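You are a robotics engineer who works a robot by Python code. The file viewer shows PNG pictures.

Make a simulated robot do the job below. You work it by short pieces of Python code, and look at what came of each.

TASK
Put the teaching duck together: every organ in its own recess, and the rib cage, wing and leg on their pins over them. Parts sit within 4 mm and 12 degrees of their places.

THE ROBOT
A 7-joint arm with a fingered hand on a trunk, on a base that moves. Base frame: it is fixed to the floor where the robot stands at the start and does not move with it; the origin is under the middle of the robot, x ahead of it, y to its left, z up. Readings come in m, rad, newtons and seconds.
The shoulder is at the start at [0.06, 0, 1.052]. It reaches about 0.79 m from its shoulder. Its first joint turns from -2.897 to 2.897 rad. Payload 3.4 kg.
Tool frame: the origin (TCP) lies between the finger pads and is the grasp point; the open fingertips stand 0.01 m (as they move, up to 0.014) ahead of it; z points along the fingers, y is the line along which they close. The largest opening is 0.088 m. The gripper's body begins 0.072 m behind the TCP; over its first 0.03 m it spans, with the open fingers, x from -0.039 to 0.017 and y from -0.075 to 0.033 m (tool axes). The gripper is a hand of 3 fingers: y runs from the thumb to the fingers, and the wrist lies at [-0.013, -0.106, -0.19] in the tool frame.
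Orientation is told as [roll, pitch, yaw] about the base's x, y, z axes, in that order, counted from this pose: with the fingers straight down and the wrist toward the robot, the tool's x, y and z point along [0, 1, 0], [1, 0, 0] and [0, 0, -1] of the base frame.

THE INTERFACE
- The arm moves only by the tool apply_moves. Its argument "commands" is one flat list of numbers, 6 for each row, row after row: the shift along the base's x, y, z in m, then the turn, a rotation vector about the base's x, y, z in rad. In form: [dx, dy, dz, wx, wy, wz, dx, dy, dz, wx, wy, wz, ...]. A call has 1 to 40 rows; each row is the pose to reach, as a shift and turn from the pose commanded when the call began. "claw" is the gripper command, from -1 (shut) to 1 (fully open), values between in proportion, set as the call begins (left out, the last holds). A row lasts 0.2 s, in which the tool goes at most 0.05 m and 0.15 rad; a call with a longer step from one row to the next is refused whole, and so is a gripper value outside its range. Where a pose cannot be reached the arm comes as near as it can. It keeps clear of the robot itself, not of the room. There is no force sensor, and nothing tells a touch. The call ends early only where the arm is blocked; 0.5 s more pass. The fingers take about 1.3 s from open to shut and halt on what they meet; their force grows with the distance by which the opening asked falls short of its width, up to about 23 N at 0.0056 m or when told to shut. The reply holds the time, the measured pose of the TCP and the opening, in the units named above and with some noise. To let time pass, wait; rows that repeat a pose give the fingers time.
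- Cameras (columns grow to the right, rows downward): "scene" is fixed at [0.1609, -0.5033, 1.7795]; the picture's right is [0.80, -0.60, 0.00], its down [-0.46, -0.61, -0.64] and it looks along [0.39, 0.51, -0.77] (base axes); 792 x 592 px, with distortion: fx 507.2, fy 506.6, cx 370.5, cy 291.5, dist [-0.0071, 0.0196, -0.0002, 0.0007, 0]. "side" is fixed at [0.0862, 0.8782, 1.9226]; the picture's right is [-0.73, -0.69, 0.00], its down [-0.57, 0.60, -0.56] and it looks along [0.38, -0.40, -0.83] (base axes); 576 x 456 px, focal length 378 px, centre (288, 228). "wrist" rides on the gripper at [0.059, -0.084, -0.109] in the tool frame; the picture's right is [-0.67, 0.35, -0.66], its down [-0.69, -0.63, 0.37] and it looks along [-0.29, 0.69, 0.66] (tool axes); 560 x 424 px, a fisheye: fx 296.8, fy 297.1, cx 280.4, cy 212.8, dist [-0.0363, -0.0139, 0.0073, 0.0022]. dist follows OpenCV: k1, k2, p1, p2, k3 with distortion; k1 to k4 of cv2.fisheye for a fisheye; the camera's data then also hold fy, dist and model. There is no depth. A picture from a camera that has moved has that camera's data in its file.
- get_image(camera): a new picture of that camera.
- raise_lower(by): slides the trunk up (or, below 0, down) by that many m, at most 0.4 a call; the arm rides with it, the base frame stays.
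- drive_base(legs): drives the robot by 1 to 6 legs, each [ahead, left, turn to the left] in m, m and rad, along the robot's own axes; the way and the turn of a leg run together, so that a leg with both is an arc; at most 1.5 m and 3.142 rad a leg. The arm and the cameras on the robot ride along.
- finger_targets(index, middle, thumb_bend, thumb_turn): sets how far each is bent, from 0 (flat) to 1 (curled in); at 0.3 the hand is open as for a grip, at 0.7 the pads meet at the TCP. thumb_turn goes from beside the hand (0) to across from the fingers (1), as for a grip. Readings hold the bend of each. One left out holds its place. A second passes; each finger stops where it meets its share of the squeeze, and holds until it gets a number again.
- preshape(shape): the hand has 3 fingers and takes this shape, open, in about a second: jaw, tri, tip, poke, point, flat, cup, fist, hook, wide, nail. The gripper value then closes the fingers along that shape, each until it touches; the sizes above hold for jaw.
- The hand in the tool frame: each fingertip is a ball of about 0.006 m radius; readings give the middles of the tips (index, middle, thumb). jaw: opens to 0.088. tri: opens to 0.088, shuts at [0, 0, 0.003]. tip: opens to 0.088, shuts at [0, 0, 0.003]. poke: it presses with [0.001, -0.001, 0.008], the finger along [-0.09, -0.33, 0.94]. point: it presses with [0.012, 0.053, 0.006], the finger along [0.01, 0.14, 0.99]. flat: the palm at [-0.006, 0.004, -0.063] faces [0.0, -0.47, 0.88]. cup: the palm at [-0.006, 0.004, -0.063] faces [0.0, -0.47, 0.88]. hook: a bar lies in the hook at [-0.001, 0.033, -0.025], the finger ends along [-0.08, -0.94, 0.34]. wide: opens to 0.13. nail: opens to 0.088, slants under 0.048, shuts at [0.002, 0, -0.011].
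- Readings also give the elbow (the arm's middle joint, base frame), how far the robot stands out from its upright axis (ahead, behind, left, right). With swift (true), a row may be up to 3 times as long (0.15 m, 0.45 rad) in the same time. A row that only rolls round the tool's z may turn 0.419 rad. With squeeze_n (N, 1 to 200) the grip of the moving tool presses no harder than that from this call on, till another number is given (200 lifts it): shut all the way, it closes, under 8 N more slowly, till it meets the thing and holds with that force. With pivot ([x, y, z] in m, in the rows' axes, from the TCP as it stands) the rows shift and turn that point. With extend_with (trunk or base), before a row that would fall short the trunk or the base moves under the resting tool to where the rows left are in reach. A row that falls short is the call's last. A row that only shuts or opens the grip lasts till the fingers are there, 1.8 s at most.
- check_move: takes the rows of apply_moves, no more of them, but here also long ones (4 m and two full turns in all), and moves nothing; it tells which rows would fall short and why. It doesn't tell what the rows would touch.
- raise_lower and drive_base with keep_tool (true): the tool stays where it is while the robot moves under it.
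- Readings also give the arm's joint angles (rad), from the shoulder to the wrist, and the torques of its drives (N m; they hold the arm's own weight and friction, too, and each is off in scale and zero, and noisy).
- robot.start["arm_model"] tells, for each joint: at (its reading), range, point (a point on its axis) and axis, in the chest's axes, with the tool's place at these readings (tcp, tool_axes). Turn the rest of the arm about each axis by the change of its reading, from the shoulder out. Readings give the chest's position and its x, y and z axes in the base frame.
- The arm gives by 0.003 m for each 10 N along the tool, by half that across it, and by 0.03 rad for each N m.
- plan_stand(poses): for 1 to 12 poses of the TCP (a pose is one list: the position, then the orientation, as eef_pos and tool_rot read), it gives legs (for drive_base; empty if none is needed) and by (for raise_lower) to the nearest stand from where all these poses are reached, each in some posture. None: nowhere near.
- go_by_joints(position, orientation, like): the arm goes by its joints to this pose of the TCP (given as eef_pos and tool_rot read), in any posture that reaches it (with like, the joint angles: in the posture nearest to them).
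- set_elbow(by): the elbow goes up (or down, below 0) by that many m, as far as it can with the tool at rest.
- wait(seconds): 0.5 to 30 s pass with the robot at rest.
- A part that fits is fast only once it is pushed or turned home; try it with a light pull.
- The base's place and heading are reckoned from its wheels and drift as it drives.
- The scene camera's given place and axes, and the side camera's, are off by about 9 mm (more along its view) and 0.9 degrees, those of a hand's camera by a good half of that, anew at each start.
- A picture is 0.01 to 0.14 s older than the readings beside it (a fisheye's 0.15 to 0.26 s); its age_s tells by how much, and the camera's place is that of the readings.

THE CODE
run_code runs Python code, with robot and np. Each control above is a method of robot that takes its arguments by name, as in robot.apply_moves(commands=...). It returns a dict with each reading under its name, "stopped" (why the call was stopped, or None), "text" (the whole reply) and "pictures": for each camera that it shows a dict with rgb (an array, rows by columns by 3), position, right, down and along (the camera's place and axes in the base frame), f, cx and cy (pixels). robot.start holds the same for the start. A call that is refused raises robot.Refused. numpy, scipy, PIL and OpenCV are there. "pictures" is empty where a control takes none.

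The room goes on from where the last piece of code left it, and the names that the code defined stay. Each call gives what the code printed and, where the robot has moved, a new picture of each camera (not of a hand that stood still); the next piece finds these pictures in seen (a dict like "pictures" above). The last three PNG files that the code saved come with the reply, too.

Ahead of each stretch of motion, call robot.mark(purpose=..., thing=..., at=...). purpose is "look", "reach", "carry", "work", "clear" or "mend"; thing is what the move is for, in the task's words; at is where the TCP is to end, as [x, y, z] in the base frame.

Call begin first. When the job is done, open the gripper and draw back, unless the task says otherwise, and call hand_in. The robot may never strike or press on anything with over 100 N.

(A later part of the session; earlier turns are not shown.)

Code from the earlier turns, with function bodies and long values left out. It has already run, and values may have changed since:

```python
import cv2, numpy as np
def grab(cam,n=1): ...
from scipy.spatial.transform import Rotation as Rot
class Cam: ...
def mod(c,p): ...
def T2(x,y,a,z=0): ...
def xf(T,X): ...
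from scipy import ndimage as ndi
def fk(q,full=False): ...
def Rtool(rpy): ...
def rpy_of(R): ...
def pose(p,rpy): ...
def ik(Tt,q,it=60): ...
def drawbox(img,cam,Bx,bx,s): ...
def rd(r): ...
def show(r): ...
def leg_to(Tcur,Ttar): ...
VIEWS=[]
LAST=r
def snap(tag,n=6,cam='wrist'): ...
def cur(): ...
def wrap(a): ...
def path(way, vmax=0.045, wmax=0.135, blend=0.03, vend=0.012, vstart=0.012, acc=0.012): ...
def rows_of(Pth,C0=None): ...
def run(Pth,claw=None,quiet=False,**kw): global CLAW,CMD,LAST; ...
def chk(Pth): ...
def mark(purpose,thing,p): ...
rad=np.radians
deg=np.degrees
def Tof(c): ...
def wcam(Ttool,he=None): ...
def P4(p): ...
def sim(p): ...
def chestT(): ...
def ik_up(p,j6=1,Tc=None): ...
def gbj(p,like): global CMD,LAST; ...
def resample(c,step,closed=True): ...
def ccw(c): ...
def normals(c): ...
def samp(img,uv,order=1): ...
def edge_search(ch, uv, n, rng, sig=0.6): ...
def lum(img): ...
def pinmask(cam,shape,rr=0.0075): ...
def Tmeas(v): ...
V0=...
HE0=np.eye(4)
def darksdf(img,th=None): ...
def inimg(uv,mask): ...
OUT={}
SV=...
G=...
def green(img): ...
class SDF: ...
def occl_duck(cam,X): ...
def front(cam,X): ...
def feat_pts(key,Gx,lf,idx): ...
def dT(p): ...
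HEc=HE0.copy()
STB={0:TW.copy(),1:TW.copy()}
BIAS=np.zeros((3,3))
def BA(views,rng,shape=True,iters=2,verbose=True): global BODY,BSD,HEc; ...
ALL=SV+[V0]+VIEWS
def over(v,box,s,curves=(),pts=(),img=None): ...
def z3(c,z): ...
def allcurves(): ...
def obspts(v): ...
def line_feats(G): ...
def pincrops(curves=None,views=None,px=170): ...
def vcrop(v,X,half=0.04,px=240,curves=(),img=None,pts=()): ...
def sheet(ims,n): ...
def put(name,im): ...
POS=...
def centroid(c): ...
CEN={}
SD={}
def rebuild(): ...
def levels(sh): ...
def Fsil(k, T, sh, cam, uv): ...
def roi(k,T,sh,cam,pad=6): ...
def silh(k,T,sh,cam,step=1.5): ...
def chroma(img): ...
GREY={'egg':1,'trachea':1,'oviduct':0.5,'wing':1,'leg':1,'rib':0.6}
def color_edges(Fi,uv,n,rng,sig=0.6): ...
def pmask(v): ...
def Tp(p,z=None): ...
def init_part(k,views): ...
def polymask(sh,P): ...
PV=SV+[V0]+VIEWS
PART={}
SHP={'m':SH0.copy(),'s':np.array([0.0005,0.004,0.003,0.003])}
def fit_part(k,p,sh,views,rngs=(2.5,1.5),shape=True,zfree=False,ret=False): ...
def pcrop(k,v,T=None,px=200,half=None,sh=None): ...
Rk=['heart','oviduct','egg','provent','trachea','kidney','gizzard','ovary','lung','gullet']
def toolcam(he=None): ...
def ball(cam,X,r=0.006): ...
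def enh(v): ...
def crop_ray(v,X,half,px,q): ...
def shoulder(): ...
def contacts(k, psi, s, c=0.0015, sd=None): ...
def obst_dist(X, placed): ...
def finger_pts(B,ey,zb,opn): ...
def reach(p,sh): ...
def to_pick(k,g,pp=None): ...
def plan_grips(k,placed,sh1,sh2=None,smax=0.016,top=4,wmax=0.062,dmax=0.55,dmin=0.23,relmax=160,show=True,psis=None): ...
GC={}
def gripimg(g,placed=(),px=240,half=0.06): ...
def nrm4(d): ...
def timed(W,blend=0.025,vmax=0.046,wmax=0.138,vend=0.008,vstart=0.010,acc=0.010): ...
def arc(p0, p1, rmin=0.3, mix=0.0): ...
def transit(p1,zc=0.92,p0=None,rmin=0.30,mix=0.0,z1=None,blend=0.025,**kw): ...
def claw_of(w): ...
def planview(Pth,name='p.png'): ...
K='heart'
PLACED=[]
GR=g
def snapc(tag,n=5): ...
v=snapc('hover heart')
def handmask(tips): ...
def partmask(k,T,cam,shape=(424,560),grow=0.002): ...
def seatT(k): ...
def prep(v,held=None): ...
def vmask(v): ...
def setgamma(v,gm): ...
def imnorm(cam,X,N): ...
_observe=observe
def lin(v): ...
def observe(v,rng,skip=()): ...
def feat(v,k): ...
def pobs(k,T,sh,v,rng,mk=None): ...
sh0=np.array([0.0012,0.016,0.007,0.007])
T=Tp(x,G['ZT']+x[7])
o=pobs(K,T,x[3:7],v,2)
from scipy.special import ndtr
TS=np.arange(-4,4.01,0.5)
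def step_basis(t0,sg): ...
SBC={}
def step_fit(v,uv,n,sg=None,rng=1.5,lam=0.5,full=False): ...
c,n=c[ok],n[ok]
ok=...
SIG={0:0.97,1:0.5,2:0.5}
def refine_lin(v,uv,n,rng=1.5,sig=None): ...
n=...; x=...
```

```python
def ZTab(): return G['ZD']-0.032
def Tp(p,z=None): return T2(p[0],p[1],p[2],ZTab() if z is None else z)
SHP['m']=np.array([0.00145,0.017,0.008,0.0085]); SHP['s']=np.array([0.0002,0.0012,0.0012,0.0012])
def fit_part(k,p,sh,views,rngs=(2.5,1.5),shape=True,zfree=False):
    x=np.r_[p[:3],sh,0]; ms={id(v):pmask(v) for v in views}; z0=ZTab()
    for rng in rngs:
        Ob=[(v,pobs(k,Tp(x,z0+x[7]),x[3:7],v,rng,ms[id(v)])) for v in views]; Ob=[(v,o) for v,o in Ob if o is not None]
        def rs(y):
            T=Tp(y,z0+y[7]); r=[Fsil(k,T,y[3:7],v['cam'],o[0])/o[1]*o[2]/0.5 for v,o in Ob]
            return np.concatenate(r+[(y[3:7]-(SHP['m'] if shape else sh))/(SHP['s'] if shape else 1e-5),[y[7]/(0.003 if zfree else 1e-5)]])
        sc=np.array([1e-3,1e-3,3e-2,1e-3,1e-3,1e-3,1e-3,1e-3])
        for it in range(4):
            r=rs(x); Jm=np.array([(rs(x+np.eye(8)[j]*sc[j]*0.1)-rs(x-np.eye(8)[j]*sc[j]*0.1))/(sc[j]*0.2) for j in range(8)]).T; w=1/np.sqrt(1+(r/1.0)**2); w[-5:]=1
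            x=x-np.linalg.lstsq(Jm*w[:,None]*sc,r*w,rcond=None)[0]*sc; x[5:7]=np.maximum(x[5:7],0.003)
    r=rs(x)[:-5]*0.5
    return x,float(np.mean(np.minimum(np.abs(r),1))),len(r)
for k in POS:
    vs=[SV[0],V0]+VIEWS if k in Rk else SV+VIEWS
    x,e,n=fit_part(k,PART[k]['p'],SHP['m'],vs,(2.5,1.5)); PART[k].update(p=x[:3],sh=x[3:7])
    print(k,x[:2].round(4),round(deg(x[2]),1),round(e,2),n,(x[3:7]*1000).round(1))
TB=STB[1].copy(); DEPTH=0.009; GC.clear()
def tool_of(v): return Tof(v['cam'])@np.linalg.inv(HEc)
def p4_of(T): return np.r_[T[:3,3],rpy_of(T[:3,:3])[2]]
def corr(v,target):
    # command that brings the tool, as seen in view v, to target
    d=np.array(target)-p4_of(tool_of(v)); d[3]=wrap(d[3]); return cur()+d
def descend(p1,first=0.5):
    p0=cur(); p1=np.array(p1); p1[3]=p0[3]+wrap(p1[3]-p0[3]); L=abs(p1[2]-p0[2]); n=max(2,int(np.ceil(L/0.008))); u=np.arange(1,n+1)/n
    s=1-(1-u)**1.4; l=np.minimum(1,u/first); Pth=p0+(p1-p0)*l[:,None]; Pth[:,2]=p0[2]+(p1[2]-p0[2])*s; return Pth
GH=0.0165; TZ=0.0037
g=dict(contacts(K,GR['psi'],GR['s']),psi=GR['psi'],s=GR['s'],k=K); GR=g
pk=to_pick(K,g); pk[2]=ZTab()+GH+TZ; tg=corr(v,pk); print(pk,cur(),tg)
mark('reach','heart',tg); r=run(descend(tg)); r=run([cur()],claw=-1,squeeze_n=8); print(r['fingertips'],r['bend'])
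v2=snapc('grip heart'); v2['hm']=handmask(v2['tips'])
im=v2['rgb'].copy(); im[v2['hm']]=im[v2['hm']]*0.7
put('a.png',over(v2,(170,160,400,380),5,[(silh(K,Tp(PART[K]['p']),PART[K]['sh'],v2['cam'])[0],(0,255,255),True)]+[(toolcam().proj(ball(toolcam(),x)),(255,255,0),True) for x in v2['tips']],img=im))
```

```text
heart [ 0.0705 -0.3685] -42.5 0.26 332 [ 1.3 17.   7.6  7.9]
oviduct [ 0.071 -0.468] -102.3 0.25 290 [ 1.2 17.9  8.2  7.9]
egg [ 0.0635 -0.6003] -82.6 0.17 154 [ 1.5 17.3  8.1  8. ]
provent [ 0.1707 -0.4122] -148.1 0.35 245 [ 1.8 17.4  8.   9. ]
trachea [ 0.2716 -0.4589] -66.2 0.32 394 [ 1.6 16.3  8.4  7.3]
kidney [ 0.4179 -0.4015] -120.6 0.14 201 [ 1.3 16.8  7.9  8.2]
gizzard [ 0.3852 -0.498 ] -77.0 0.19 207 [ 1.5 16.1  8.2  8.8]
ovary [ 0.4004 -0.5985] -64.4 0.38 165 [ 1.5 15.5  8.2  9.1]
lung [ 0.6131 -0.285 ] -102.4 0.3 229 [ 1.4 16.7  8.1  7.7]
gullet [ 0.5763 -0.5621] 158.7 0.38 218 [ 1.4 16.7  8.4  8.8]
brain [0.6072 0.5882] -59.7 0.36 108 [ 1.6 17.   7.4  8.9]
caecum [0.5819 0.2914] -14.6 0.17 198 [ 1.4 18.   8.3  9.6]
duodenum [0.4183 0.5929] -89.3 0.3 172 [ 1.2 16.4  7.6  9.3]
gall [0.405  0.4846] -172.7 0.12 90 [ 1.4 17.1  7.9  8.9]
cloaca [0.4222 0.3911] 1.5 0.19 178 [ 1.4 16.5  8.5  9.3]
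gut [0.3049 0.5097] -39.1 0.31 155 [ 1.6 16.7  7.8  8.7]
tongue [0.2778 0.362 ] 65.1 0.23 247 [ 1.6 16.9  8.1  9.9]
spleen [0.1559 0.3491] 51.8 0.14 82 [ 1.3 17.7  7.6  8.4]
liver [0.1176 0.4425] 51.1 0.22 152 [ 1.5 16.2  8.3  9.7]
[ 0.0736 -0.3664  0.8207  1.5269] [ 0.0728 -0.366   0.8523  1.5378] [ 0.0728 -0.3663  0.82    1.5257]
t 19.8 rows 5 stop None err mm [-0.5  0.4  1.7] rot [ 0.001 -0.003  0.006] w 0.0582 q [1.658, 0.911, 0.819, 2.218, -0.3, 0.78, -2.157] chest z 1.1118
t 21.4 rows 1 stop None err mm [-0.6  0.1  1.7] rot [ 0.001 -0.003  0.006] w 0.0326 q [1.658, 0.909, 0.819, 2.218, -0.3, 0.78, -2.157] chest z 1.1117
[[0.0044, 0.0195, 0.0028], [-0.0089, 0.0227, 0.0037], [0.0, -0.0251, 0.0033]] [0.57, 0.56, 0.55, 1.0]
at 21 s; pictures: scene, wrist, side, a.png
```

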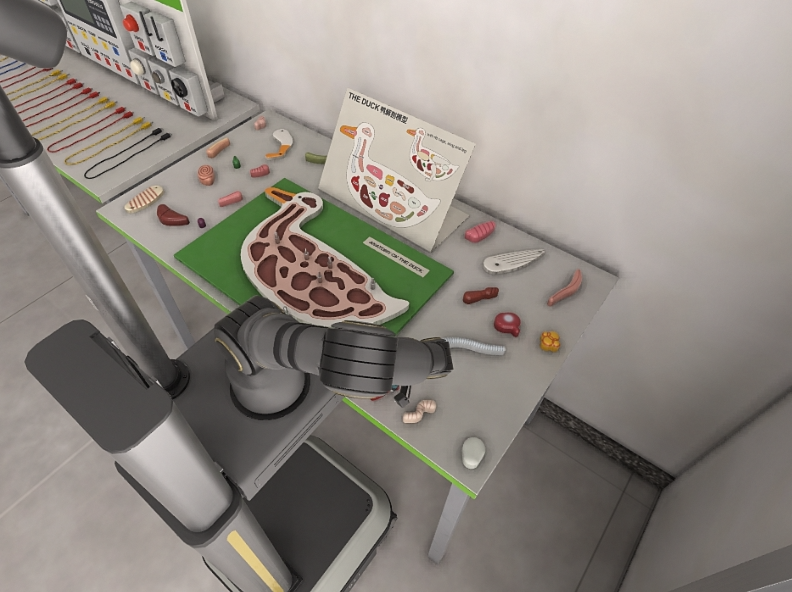

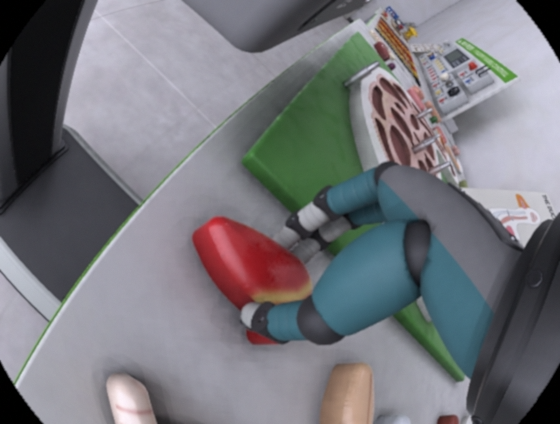

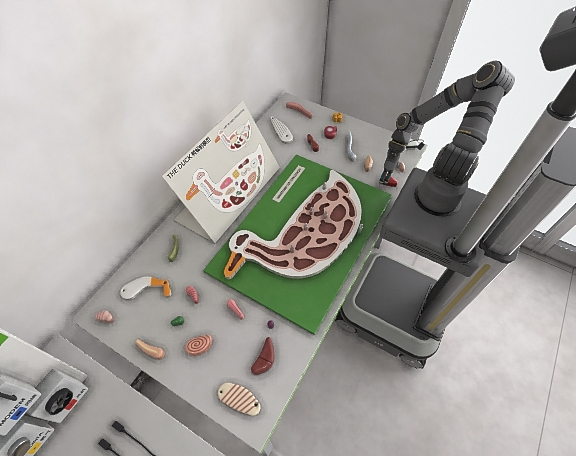

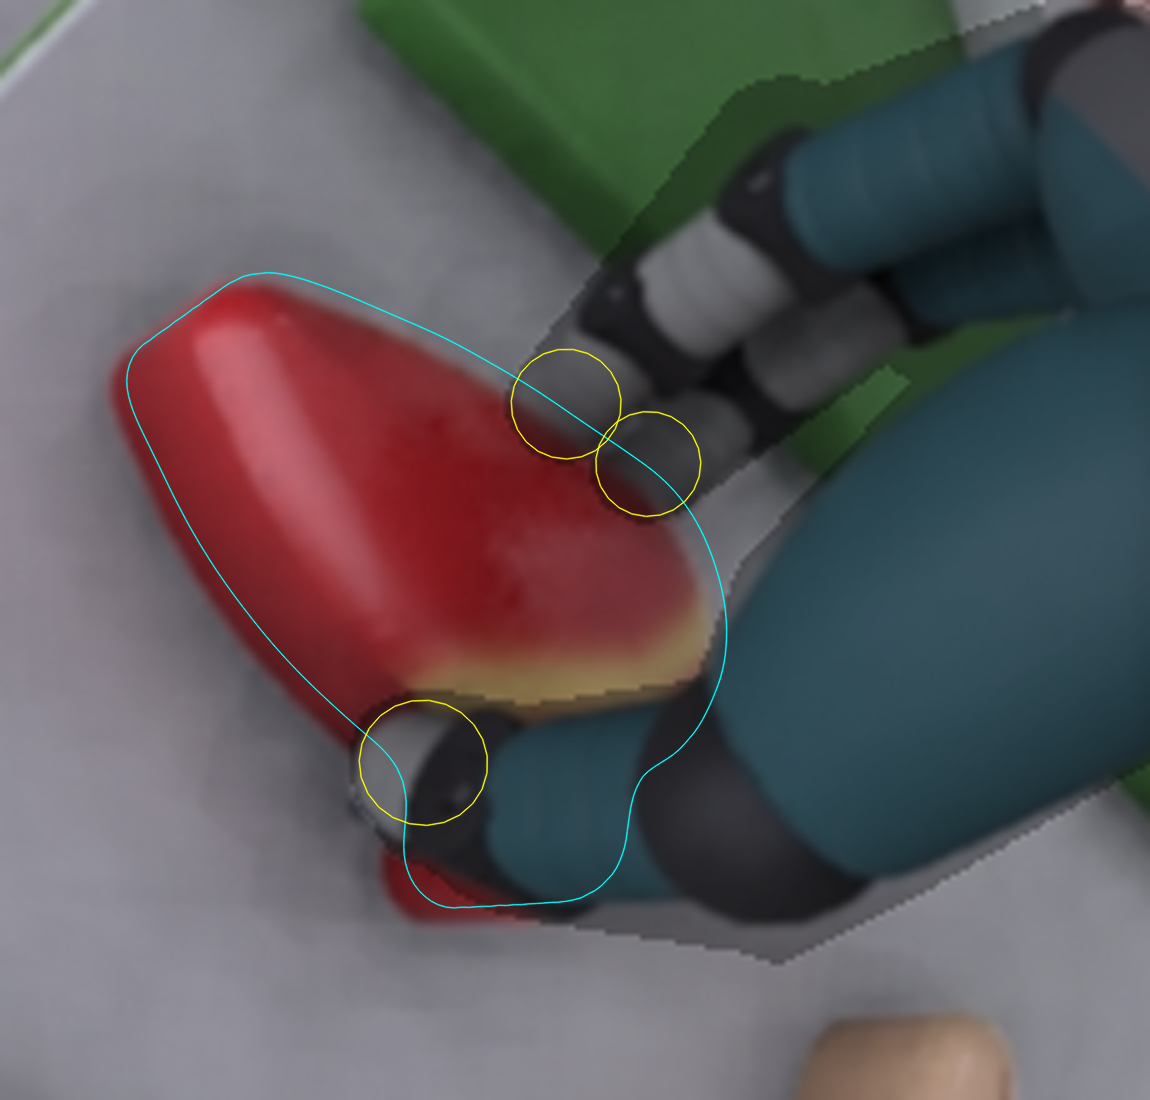

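```python
def locate(v,rngs=(3,2,1.5),sp_=0.0008,sr=0.0025,verbose=True):
    Tm=np.linalg.inv(TB)@Tmeas(v); lf=line_feats(G); n=0; med=0
    for rng in rngs:
        O=observe(v,rng,v.get('skip',()))
        if O:
            X=np.vstack([feat_pts(o[0],G,lf,o[1]) for o in O]); uv=np.vstack([o[2] for o in O]); nn=np.vstack([o[3] for o in O])
            w=np.concatenate([np.full(len(o[1]),o[4]) for o in O]); b=np.concatenate([np.full(len(o[1]),BIAS[0,0 if o[0] in OUT else (1 if o[0]=='BODY' or o[0][0]=='l' else 2)]) for o in O]); n=len(X)
        def rs(p):
            c=mod(v['cam'],p); Tt=Tof(c)@np.linalg.inv(HEc)
            pr=np.r_[(Tt[:3,3]-Tm[:3,3])/sp_,Rot.from_matrix(Tt[:3,:3]@Tm[:3,:3].T).as_rotvec()/sr]
            return np.r_[(((c.proj(X)-uv)*nn).sum(1)+b)*w/0.4,pr] if O else pr
        p=np.zeros(6)
        for it in range(4):
            r=rs(p); Jm=np.array([(rs(p+np.eye(6)[j]*1e-6)-r)/1e-6 for j in range(6)]).T; ww=1/np.sqrt(1+(r/(0.6*rng))**2); ww[-6:]=1
            p=p-np.linalg.lstsq(Jm*ww[:,None],r*ww,rcond=None)[0]
        r=rs(p); v['cam']=mod(v['cam'],p); med=np.median(np.abs(r[:-6]*0.4/w)) if O else 0
    Cv=np.linalg.inv((Jm*ww[:,None]).T@(Jm*ww[:,None])); v['pr']=r[-6:]; v['n']=n
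    if verbose: print('locate n',n,'med %.3f'%med,'vs readings mm',(r[-6:-3]*sp_*1000).round(1),'mrad',(r[-3:]*sr*1000).round(1),'sd mm',(np.sqrt(np.diag(Cv))[:3]*1000).round(2))
def fit6(k,T0,views,sh=None,sig=(0.003,0.003,0.0004,0.01,0.01,0.06),rngs=(4,2.5,1.5),masks=None,verbose=True):
    # pose change about the grip's height, axes of the table frame
    sh=PART[k]['sh'] if sh is None else sh; sig=np.array(sig); piv=T0[:3,3]+[0,0,GH]
    def TT(y):
        Dm=dT(np.r_[0,0,0,y[3:]]); Dm[:3,3]=piv+y[:3]-Dm[:3,:3]@piv; return Dm@T0
    x=np.zeros(6); sc=np.array([1e-4]*3+[3e-3]*3)
    for rng in rngs:
        Ob=[(v,pobs(k,TT(x),sh,v,rng,None if masks is None else masks[i])) for i,v in enumerate(views)]; Ob=[(v,o) for v,o in Ob if o is not None]
        def rs(y): return np.concatenate([Fsil(k,TT(y),sh,v['cam'],o[0])/o[1]*o[2]/0.7 for v,o in Ob]+[y/sig])
        for it in range(4):
            r=rs(x); Jm=np.array([(rs(x+np.eye(6)[j]*sc[j])-rs(x-np.eye(6)[j]*sc[j]))/(2*sc[j]) for j in range(6)]).T; w=1/np.sqrt(1+(r/(0.4*rng))**2); w[-6:]=1
            x=x-np.linalg.lstsq(Jm*w[:,None],r*w,rcond=None)[0]
    r=rs(x)[:-6]*0.7; e=float(np.mean(np.minimum(np.abs(r),1))); Cv=np.linalg.inv((Jm*w[:,None]).T@(Jm*w[:,None]))
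    if verbose: print('fit6',k,'d mm',(x[:3]*1000).round(2),'deg',deg(x[3:]).round(2),'err %.2f'%e,'n',len(r),'sd',(np.sqrt(np.diag(Cv))*[1e3,1e3,1e3,57.3,57.3,57.3]).round(2))
    return TT(x),e,Ob
prep(v2); locate(v2); print(p4_of(tool_of(v2)),cur())
Ta,e,Ob=fit6(K,Tp(PART[K]['p']),[v2],sig=(0.003,0.003,1e-5,1e-4,1e-4,0.06))
Tb_,e,Ob=fit6(K,Tp(PART[K]['p']),[v2],sig=(0.003,0.003,0.003,0.05,0.05,0.06))
def tipgap(k,T,v): 
    P=xf(np.linalg.inv(T)@tool_of(v),v['tips']); return ((SD[k](P[:,:2])+0.00145-0.006)*1000).round(1),(P[:,2]*1000).round(1)
print(tipgap(K,Ta,v2),tipgap(K,Tb_,v2))
put('a.png',over(v2,(170,190,340,360),5,[(silh(K,Ta,PART[K]['sh'],v2['cam'])[0],(0,255,255),True)]+allcurves(),[(Ob[0][1][0],(255,255,0))]))
```

```text
locate n 20 med 0.044 vs readings mm [0.  0.3 0.3] mrad [ 0.2 -0.2  0.2] sd mm [0.87 0.74 0.68]
[ 0.0731 -0.3659  0.8207  1.5315] [ 0.0728 -0.3663  0.82    1.5257]
fit6 heart d mm [-0.88 -2.35 -0.  ] deg [ 0.    0.   -1.25] err 0.15 n 142 sd [0.06 0.06 0.01 0.01 0.01 0.16]
fit6 heart d mm [-0.7  -1.99 -0.54] deg [-0.89  0.74 -1.15] err 0.15 n 143 sd [0.09 0.19 0.26 0.58 0.62 0.39]
(array([-0.6,  0.8, -1.8]), array([17.4, 16.6, 17. ])) (array([-1. ,  0.4, -1.4]), array([18.3, 17.7, 17.2]))
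at 21 s; pictures: a.png
```

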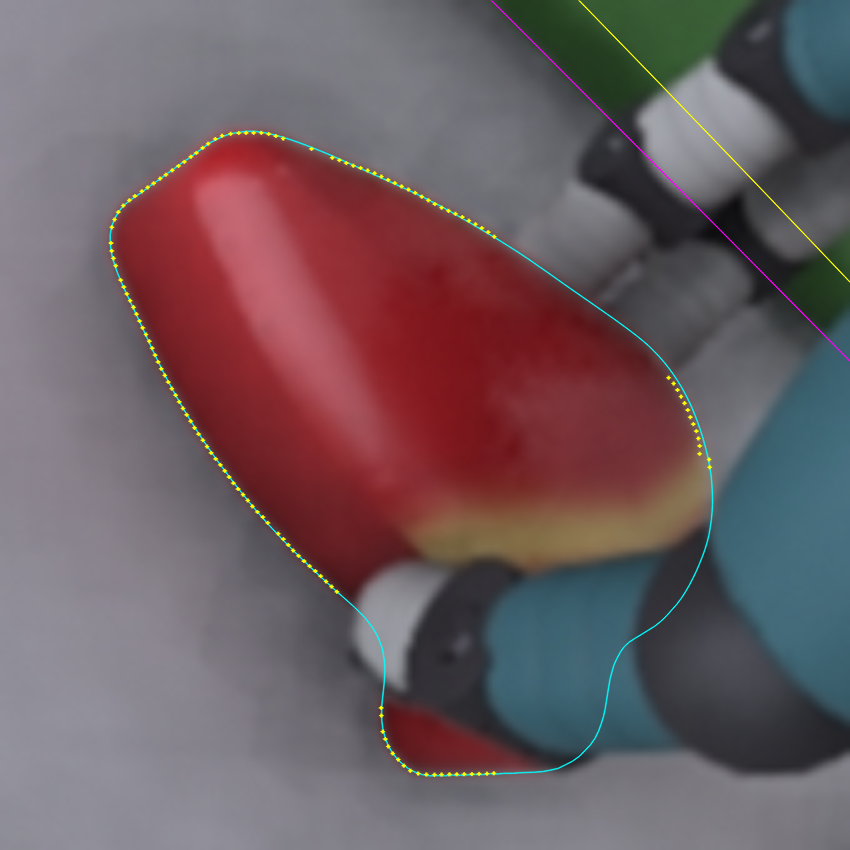

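```python
HELD=np.linalg.inv(tool_of(v2))@Ta
def place_pose(k,held,h,cen=None):
    # upright tool pose that puts the held part's underside h above the duck's face
    Rl=Rtool([0,0,0]); E=np.eye(4); E[:3,:3]=Rl; Pp=E@held; yaw=-np.arctan2(Pp[1,0],Pp[0,0]); off=Rot.from_euler('z',yaw).apply(Pp[:3,3])
    return np.r_[np.r_[CEN[k] if cen is None else cen,G['ZD']+h]-off,yaw]
def safe(Pth):
    t=chk(Pth); assert t.startswith('every row'),t
pl=place_pose(K,HELD,0.006); P_=transit(pl,zc=0.925,rmin=0.32); print(pl,len(P_)); print(P_.round(3)); safe(P_)
mark('carry','heart',pl); r=run(P_); print(r['fingertips'])
v3=snapc('over heart'); prep(v3,(K,tool_of(v3)@HELD)); locate(v3); prep(v3,(K,tool_of(v3)@HELD)); locate(v3,(1.5,))
Tn,e,Ob=fit6(K,tool_of(v3)@HELD,[v3],sig=(0.001,0.001,0.0005,0.02,0.02,0.03))
def perr(k,T): return 'part off mm',((T[:3,3]-[*CEN[k],G['ZD']])*1000).round(2),'deg',deg(Rot.from_matrix(T[:3,:3]).as_rotvec()).round(2)
print(perr(K,tool_of(v3)@HELD)); print(perr(K,Tn))
put('a.png',over(v3,(130,150,370,390),5,[(silh(K,Tn,PART[K]['sh'],v3['cam'])[0],(0,255,0),True)]+allcurves(),[(Ob[0][1][0],(255,255,0))]))
```

```text
[0.1701 0.1321 0.8587 2.2954] 19
[[ 0.073 -0.366  0.835  1.526]
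 [ 0.073 -0.366  0.859  1.526]
 [ 0.073 -0.366  0.893  1.526]
 [ 0.092 -0.356  0.925  1.564]
 [ 0.129 -0.331  0.925  1.642]
 [ 0.161 -0.299  0.925  1.715]
 [ 0.188 -0.262  0.925  1.784]
 [ 0.208 -0.222  0.925  1.85 ]
 [ 0.223 -0.179  0.925  1.912]
 [ 0.232 -0.135  0.925  1.972]
 [ 0.235 -0.09   0.925  2.03 ]
 [ 0.233 -0.044  0.925  2.085]
 [ 0.225  0.     0.925  2.138]
 [ 0.212  0.044  0.925  2.19 ]
 [ 0.195  0.086  0.925  2.239]
 [ 0.176  0.122  0.922  2.284]
 [ 0.17   0.132  0.894  2.295]
 [ 0.17   0.132  0.871  2.295]
 [ 0.17   0.132  0.859  2.295]]
t 26.3 rows 19 stop None err mm [-0.1  1.4  0.2] rot [ 0.002  0.004 -0.001] w 0.0315 q [-0.106, 1.22, 0.932, 1.365, -0.274, 0.885, -1.517] chest z 1.1118
[[0.0046, 0.0186, 0.0026], [-0.0095, 0.021, 0.0036], [0.0007, -0.0241, 0.0021]]
locate n 525 med 0.090 vs readings mm [-0.7 -2.6  0. ] mrad [-0.8 -3.7 -0.3] sd mm [0.1  0.11 0.06]
locate n 525 med 0.090 vs readings mm [-0.7 -2.6  0. ] mrad [-0.8 -3.7 -0.3] sd mm [0.1  0.11 0.06]
fit6 heart d mm [0.12 0.89 0.28] deg [ 0.72 -0.33 -1.05] err 0.13 n 100 sd [0.12 0.18 0.25 0.56 0.57 0.37]
('part off mm', array([-0.08, -1.26,  6.49]), 'deg', array([ 0.06,  0.08, -0.09]))
('part off mm', array([ 0.14, -0.16,  6.78]), 'deg', array([ 0.78, -0.25, -1.15]))
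at 26 s; pictures: scene, wrist, side, a.png
```

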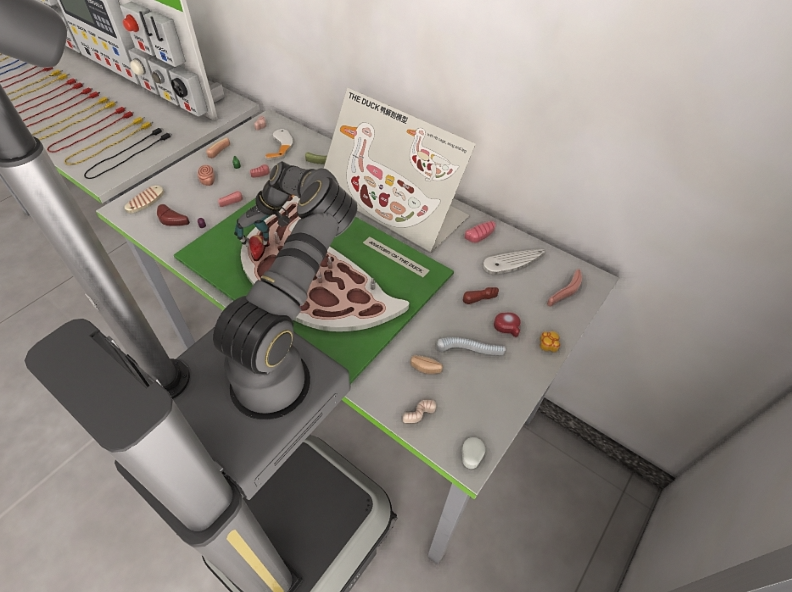

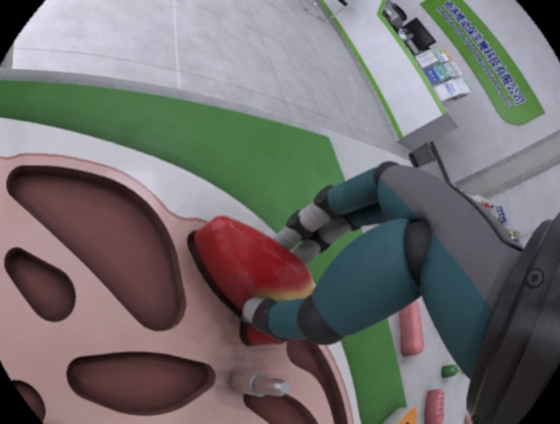

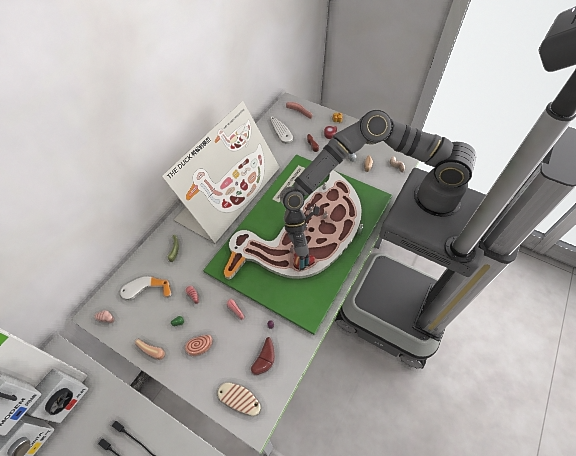

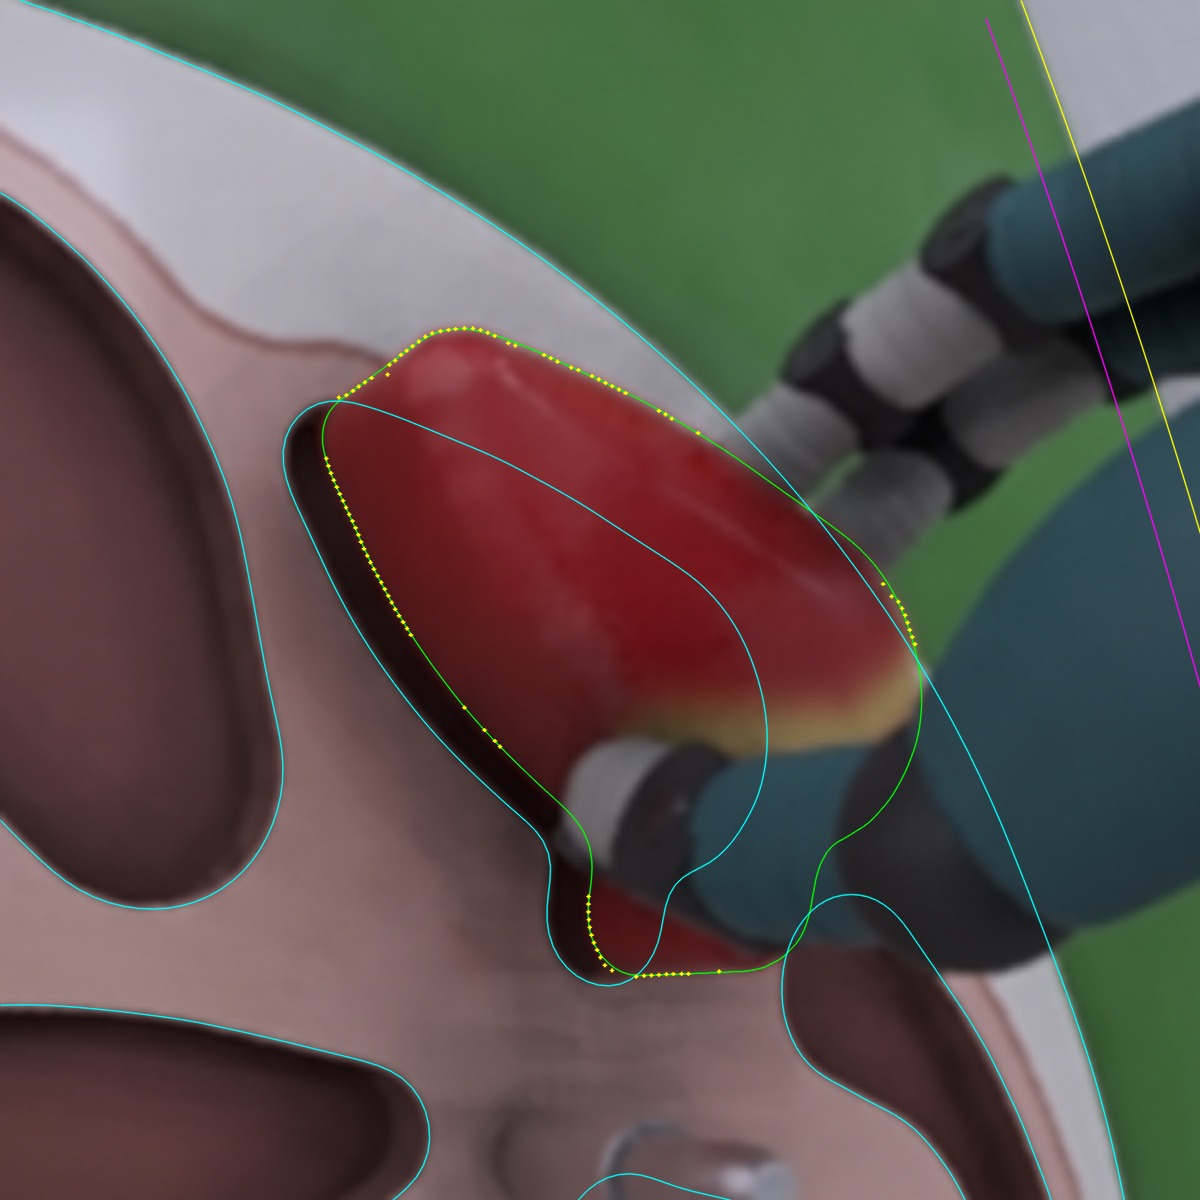

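```python
def move_part(v,k,Tn,h,cen=None,yaw=0.0):
    # command that shifts and turns the held part from Tn to its place, underside h over the face
    a=wrap(yaw-np.arctan2(Tn[1,0],Tn[0,0])); tcp=tool_of(v)[:3,3]; tgt=np.r_[CEN[k] if cen is None else cen,G['ZD']+h]
    new=tgt+Rot.from_euler('z',a).apply(tcp-Tn[:3,3]); return cur()+np.r_[new-tcp,a]
def insert(p1):
    p0=cur(); L=p0[2]-p1[2]; n=max(3,int(np.ceil(L/0.004))); u=np.arange(1,n+1)/n
    Pth=p0+(p1-p0)*np.minimum(1,u*n/1.0)[:,None]; Pth[:,2]=p0[2]-L*(u**1.15); return Pth
def look_held(tag,sig=(0.001,0.001,0.0005,0.02,0.02,0.03),n=5,rngs=(4,2.5,1.5)):
    global HELD
    v=snapc(tag,n); prep(v,(K,tool_of(v)@HELD)); locate(v,verbose=False); prep(v,(K,tool_of(v)@HELD)); locate(v,(1.5,))
    Tn,e,Ob=fit6(K,tool_of(v)@HELD,[v],sig=sig,rngs=rngs); print(*perr(K,Tn)); v['Tn']=Tn; v['Ob']=Ob; v['held']=K
    return v,Tn
def heldimg(v,Tn,s=4,box=(150,160,370,380)):
    return over(v,box,s,[(silh(K,Tn,PART[K]['sh'],v['cam'])[0],(0,255,0),True),(z3(OUT[K],G['ZD']),(0,255,255),True)],[(v['Ob'][0][1][0],(255,255,0))] if v['Ob'] else [])
HELD=np.linalg.inv(tool_of(v3))@Tn
tg=move_part(v3,K,Tn,-0.0075); print(tg-cur()); mark('carry','heart',tg); r=run(insert(tg)); print(r['fingertips'])
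v4=snapc('in heart'); prep(v4,(K,tool_of(v4)@HELD)); locate(v4); T4=tool_of(v4)@HELD; print(*perr(K,T4))
put('a.png',over(v4,(150,160,370,380),4,[(silh(K,T4,PART[K]['sh'],v4['cam'])[0],(0,255,0),True),(z3(OUT[K],G['ZD']),(0,255,255),True)]))
```

```text
[-0.0002  0.0001 -0.0143  0.02  ]
t 27.5 rows 4 stop None err mm [-0.2 -0.3  0.2] rot [ 0.002  0.002 -0.006] w 0.0315 q [-0.119, 1.257, 0.92, 1.344, -0.284, 0.883, -1.543] chest z 1.1119
[[0.0046, 0.0186, 0.0026], [-0.0095, 0.021, 0.0036], [0.0007, -0.0241, 0.0021]]
locate n 487 med 0.101 vs readings mm [-0.3 -2.6  0.6] mrad [-1.6 -1.5  1. ] sd mm [0.08 0.09 0.06]
part off mm [ 0.04 -0.99 -6.33] deg [ 0.7  -0.19 -0.13]
at 28 s; pictures: scene, wrist, side, a.png
```

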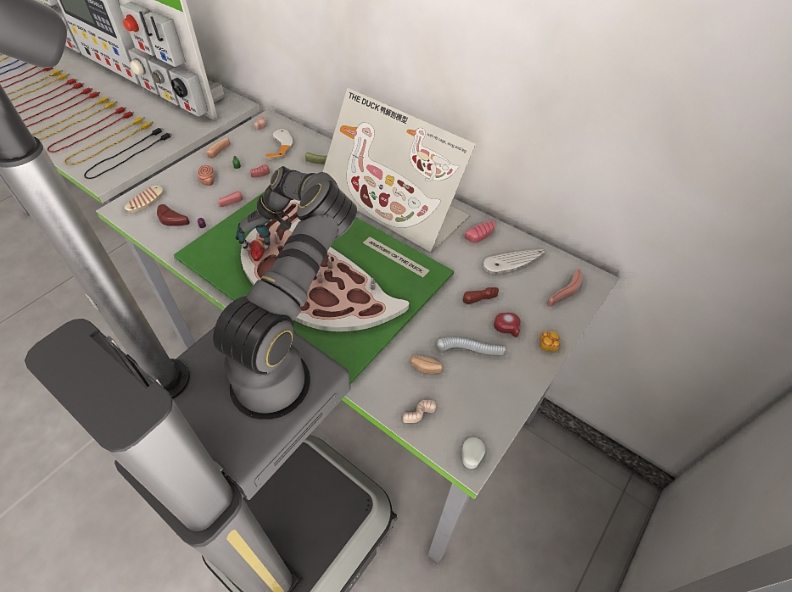

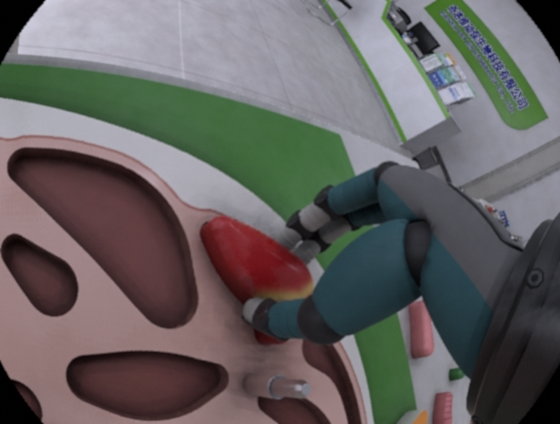

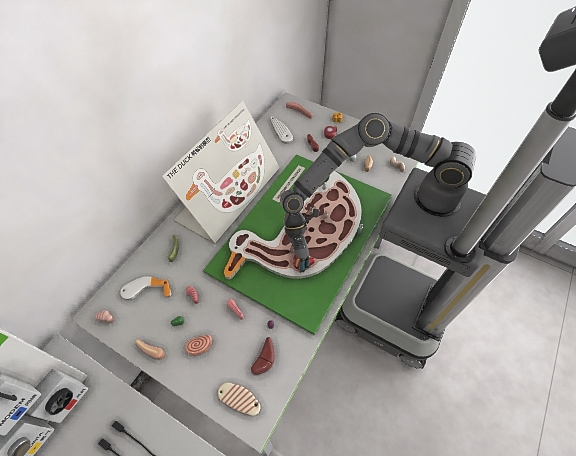

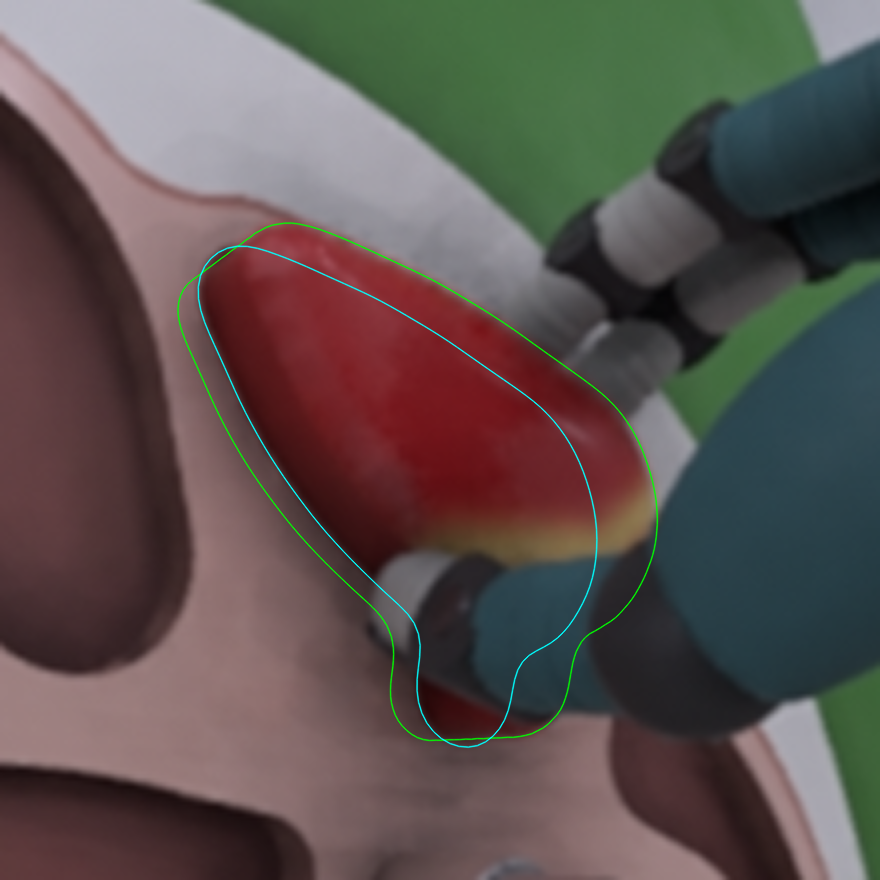

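```python
def release(up=0.035,extra=0.004,thing=None):
    tp=np.array(LAST['fingertips']); w=2*np.abs(tp[:,1]).max()-0.012+extra; p0=cur()
    Pth=np.array([p0+[0,0,z,0] for z in (0,0.004,0.012,0.024,up)]); mark('clear',thing or NAME[K],Pth[-1]); return run(Pth,claw=claw_of(w))
NAME={'heart':'heart','provent':'glandular stomach','oviduct':'oviduct','egg':'egg','trachea':'windpipe','gizzard':'gizzard','kidney':'kidney','ovary':'ovary','lung':'lung','gullet':'gullet','brain':'brain','caecum':'caecum','duodenum':'duodenum','gall':'gall bladder','cloaca':'cloaca','gut':'intestine','tongue':'tongue','spleen':'spleen','liver':'liver','rib':'rib cage','wing':'wing','leg':'leg'}
def below_rim(k,v,T,sh):
    # pixels where the part's underside is hidden by the rim
    cam=v['cam']; m=np.zeros(v['img'].shape[:2],np.uint8)
    c=OUT[k]-CEN[k]; N=normals(c); P=xf(T,z3(c,0)); near=((cam.C[:2]-P[:,:2])*N).sum(1)>-0.0
    for z in np.linspace(0,G['ZD']-T[2,3]+0.002,6):
        for p in cam.proj(xf(T,z3(c[near],z))): cv2.circle(m,(int(round(p[0])),int(round(p[1]))),5 if v.get('kind',0)==0 else 2,1,-1)
    return m>0
def check_seat(k,v=None,show=True):
    if v is None:
        v=snapc('seat '+k); prep(v); locate(v,verbose=False); prep(v); locate(v,(1.5,))
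    T=seatT(k); sh=PART[k]['sh']; mk=pmask(v)|below_rim(k,v,T,sh)|pinmask(v['cam'],(424,560))
    Tn,e,Ob=fit6(k,T,[v],sig=(0.0008,0.0008,0.004,0.03,0.03,0.02),masks=[mk],rngs=(6,3,1.5)); print(*perr(k,Tn))
    v['Tn']=Tn; v['Ob']=Ob
    return v,vcrop(v,[*CEN[k],G['ZD']+0.005],np.linalg.norm(OUT[k]-CEN[k],axis=1).max()+0.018,480,[(silh(k,T,sh,v['cam'])[0],(0,255,0),True)],pts=[(Ob[0][1][0],(255,255,0))] if Ob else [])
ALL.append(v3)
r=release(); print(r['fingertips']); PLACED.append(K)
v5,im=check_seat(K)
sc_=grab('scene',2); u=dict(SV[0],rgb=sc_['rgb'])
put('a.png',np.hstack([im,vcrop(v5,[*CEN[K],G['ZD']+0.005],0.055,480)]))
```

```text
t 29.6 rows 5 stop None err mm [ 0.2 -0.8 -1.2] rot [ 0.001  0.001 -0.006] w 0.0403 q [-0.096, 1.178, 0.951, 1.375, -0.262, 0.922, -1.51] chest z 1.1118
[[0.0047, 0.0263, 0.0028], [-0.01, 0.0261, 0.0025], [0.0, -0.0272, 0.0014]]
locate n 569 med 0.081 vs readings mm [-1.3 -2.  -2.9] mrad [ 1.2 -3.1  1.3] sd mm [0.12 0.12 0.07]
fit6 heart d mm [-0.42 -0.96  0.33] deg [1.11 0.13 0.23] err 0.32 n 70 sd [0.18 0.43 0.49 0.7  1.14 0.56]
part off mm [-0.46 -0.64 -8.67] deg [1.11 0.13 0.23]
at 30 s; pictures: scene, wrist, side, a.png
```

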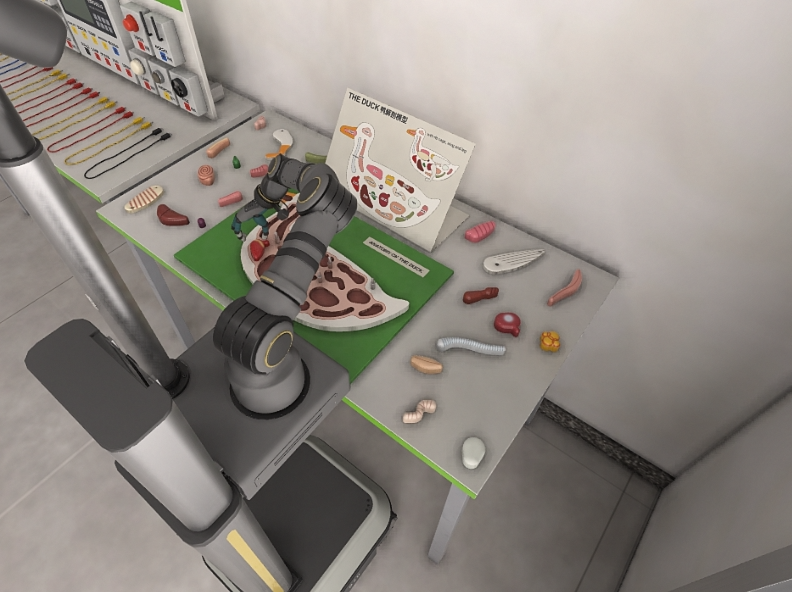

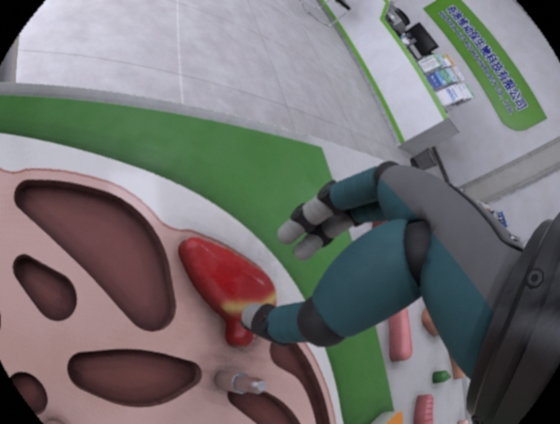

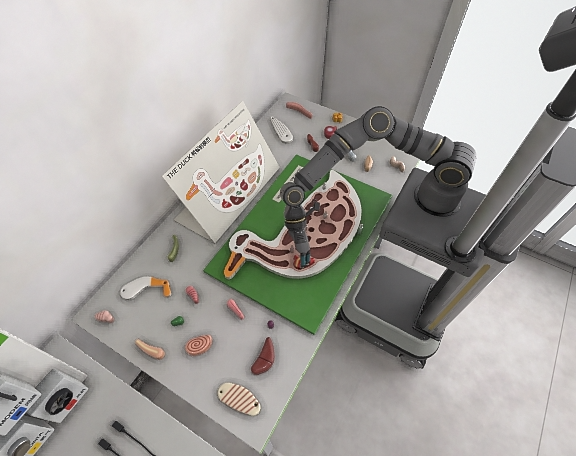

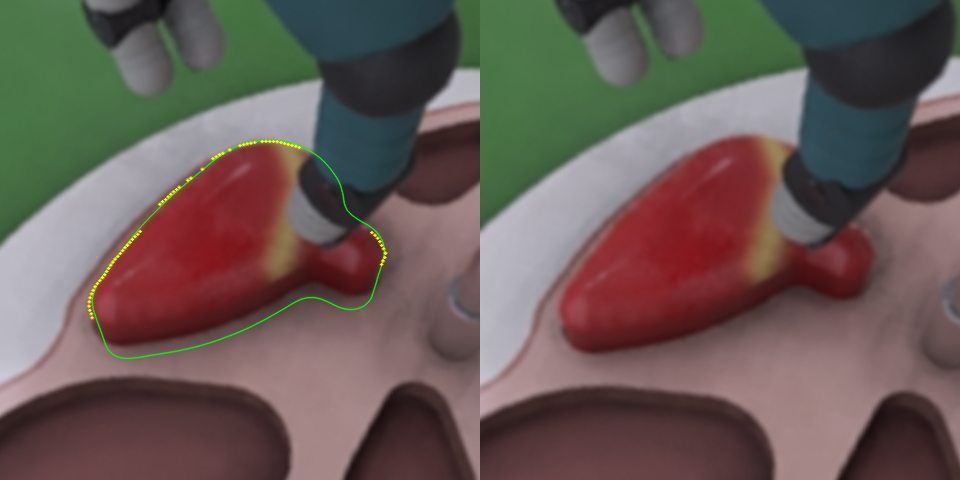

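```python
print(seen['wrist']['age_s'],seen['wrist']['position'],v5['p']['position'],v5['p']['age_s'])
def mkview(p,like):
    u={k:like[k] for k in ('tag','read','cmd','stand','claw','tips','placed')}; u.update(p=p,img=p['rgb'].astype(np.float32),rgb=p['rgb'],cam0=Cam(p),cam=like['cam'].copy()); return u
u=mkview(seen['wrist'],v5); prep(u); locate(u); print(p4_of(tool_of(u)),p4_of(tool_of(v5)),cur())
p=robot.get_image(camera='wrist')['pictures']['wrist']; u=mkview(p,v5); prep(u); locate(u); print(p4_of(tool_of(u)),p['age_s'])
for w_ in (v3,v4,v5):
    Tt=tool_of(w_); iT=np.linalg.inv(TB)
    print(w_['tag'],[(nm,((Tt[:3,3]-(iT@Tm)[:3,3])*1000).round(1).tolist()) for nm,Tm in (('cmd',w_['cmd']),('read',pose(w_['read']['eef_pos'],w_['read']['tool_rot'])),('pic',Tof(w_['cam0'])@np.linalg.inv(HE0)),('fk',chestT()@fk(np.array(w_['read']['joint angles']))))])
```

```text
0.19 [0.5118 0.3206 0.9885] [0.5118 0.3206 0.9885] 0.19
locate n 569 med 0.085 vs readings mm [-1.3 -2.  -2.9] mrad [ 1.2 -3.1  1.3] sd mm [0.12 0.12 0.07]
[0.1689 0.1296 0.8761 2.3111] [0.1689 0.1296 0.8761 2.3111] [0.1699 0.1322 0.8795 2.3154]
locate n 569 med 0.083 vs readings mm [-1.3 -2.  -2.9] mrad [ 1.1 -3.1  1.3] sd mm [0.12 0.12 0.07]
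[0.1688 0.1296 0.8761 2.3112] 0.19
over heart [('cmd', [-0.1, -1.3, 0.5]), ('read', [-0.3, -2.7, 0.4]), ('pic', [-1.2, -2.5, -0.3]), ('fk', [-1.1, -1.1, -0.6])]
in heart [('cmd', [-0.0, -2.3, 1.7]), ('read', [0.3, -2.0, 1.4]), ('pic', [-0.8, -3.3, -0.3]), ('fk', [0.1, -1.7, 0.8])]
seat heart [('cmd', [-1.0, -2.7, -3.4]), ('read', [-1.0, -1.8, -2.2]), ('pic', [-1.5, -2.2, -3.5]), ('fk', [-1.8, -1.2, -3.6])]
at 30 s; pictures: none, as the robot has not moved
```

```python
def ease(Pth,tail=(0.0035,0.0007)):
    # slow last rows, so that the picture shows the settled hand
    Pth=np.array(Pth); e=Pth[-1]; prev=Pth[-2] if len(Pth)>1 else cur(); L=np.linalg.norm((e-prev)[:3]); d=(prev-e)/max(L,1e-9)
    return np.vstack([Pth[:-1]]+[e+d*t for t in tail if t<0.6*L]+[e])
def reach_part(k,g,up=0.025,extra=0.022,zc=0.915,rmin=0.32,mix=0.0,go=True,**kw):
    global K,GR
    K=k; GR=g; pk=to_pick(k,g); pk[2]=ZTab()+GH+TZ+up
    P_=ease(transit(pk,zc=zc,rmin=rmin,mix=mix,**kw),(0.002,)); safe(P_)
    bad=(P_[:,0]>0.40)&(np.abs(P_[:,1]+0.01)<0.27)
    if bad.any(): print('near the card',P_[bad].round(3))
    if not go: planview(P_); return P_
    assert not bad.any() or kw.get('ok')
    mark('reach',NAME[k],pk); run(P_,claw=claw_of(g['w']+extra),squeeze_n=8)
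    return see_part(k)
def see_part(k):
    v=snapc('hover '+k); prep(v); locate(v)
    x,e,n=fit_part(k,PART[k]['p'],PART[k]['sh'],[v],(5,2.5,1.5)); print('seen',k,'shift mm',((x[:2]-PART[k]['p'][:2])*1000).round(1),'deg %.1f'%deg(x[2]-PART[k]['p'][2]),'err %.2f n %d'%(e,n),(x[3:7]*1000).round(1))
    v['x']=x; v['e']=e; v['np']=n; return v
YOFF=-0.001
def grip(v,gh=None,sq=8):
    global HELD
    gh=GH if gh is None else gh
    k=K; x=v['x']; assert v['e']<0.45 and v['np']>40 and np.linalg.norm(x[:2]-PART[k]['p'][:2])<0.005
    PART[k]['p0']=PART[k]['p']; PART[k].update(p=x[:3],sh=x[3:7])
    pk=to_pick(k,GR); pk[2]=ZTab()+gh+TZ-0.0005; pk[:2]-=YOFF*np.array([np.cos(pk[3]),np.sin(pk[3])]); tg=corr(v,pk)
    mark('reach',NAME[k],tg); run(descend(tg),quiet=True); r=run([cur()],claw=-1,squeeze_n=sq); print(r['fingertips'])
    u=snapc('grip '+k); prep(u); locate(u)
    Ta,e,Ob=fit6(k,Tp(PART[k]['p']),[u],sig=(0.003,0.003,0.0002,0.004,0.004,0.06),rngs=(7,4,2.5,1.5)); print('tips gap, height',*tipgap(k,Ta,u))
    u['Tn']=Ta; u['Ob']=Ob; u['e']=e; HELD=np.linalg.inv(tool_of(u))@Ta; return u
def carry(h=0.004,zc=0.925,rmin=0.32,mix=0.0,go=True,**kw):
    pl=place_pose(K,HELD,h); P_=ease(transit(pl,zc=zc,rmin=rmin,mix=mix,**kw)); safe(P_)
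    bad=(P_[:,0]>0.41)&(np.abs(P_[:,1]+0.01)<0.27)
    if bad.any(): print('near the card',P_[bad].round(3))
    if not go: planview(P_); return P_
    assert not bad.any()
    mark('carry',NAME[K],pl); r=run(P_); print(r['fingertips'])
    return look_held('over '+K)
def worst(k,T):
    # largest sideways error of the part's foot against the middle of the play, in mm
    c=OUT[k]-CEN[k]; P=xf(T,z3(c,0))[:,:2]; return float((((P-OUT[k])*normals(c)).sum(1)).max()*1000)
def small(v,Tn=None,s=3):
    return over(v,(150,160,370,380),s,[(silh(K,v['Tn'] if Tn is None else Tn,PART[K]['sh'],v['cam'])[0],(0,255,0),True)]+([(z3(OUT[K],G['ZD']),(0,255,255),True)] if v['tag'][:4] in('over','in') else []),[(v['Ob'][0][1][0],(255,255,0))] if v.get('Ob') else [])
ALL.append(v4)
for i in range(2): BA(ALL,1.5,verbose=i==1)
rebuild(); GC.clear(); TB=STB[1].copy()
gs=plan_grips('provent',PLACED,shoulder(),top=4)
```

```text
[('scene', 2639, 0.058), ('side', 2669, 0.074), ('start', 1157, 0.062), ('R1 high', 851, 0.054), ('lookA', 872, 0.035), ('lookC', 1048, 0.04), ('lookB', 2146, 0.047), ('hover heart', 180, 0.057), ('over heart', 530, 0.036), ('in heart', 488, 0.042)]
{'ZD': np.float64(0.833), 'ZB': np.float64(0.8134), 'ZT': np.float64(0.8013), 'bx0': np.float64(0.027), 'bx1': np.float64(0.4452), 'by0': np.float64(-0.3087), 'by1': np.float64(0.3087), 'lx0': np.float64(0.376), 'lx1': np.float64(0.4055), 'ly0': np.float64(-0.2593), 'ly1': np.float64(-0.0603), 'ZL': np.float64(0.8152)}
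HE t [ 0.0621 -0.083  -0.1102] rot(tool) [ 0.0113 -0.0032 -0.0078] bias [[-0.04, 0.09, 0.07], [-0.02, 0.02, 0.07], [-0.14, 0.08, 0.12]]
sd HE t [0.0003 0.0004 0.0009] rot [0.0011 0.001  0.0011]
stand 0 [0.0009 0.0002] 0.0015427222311236181
stand 1 [ 0.0038 -0.0008] -0.0046969276522975945
  provent cost 1.7 psi 160 s 1 w 29.0 dev [10.  0. -3.] clear [39.7 29.3 28.7] reach [0.291 0.522] rel [ 58. 127.] turn 148
  provent cost 2.3 psi -10 s 3 w 28.3 dev [ 6. -9.  4.] clear [34.5 29.7 33.3] reach [0.414 0.394] rel [-142.  -65.] turn 148
  provent cost 4.6 psi -15 s -9 w 26.6 dev [ -4. -19.  -9.] clear [29.2 15.6 40.5] reach [0.414 0.391] rel [-147.  -70.] turn 148
  provent cost 4.7 psi 10 s 1 w 30.1 dev [ -7. -23.  17.] clear [28.3 36.2 46.7] reach [0.385 0.366] rel [-125.  -41.] turn 148
at 30 s; pictures: none, as the robot has not moved
```

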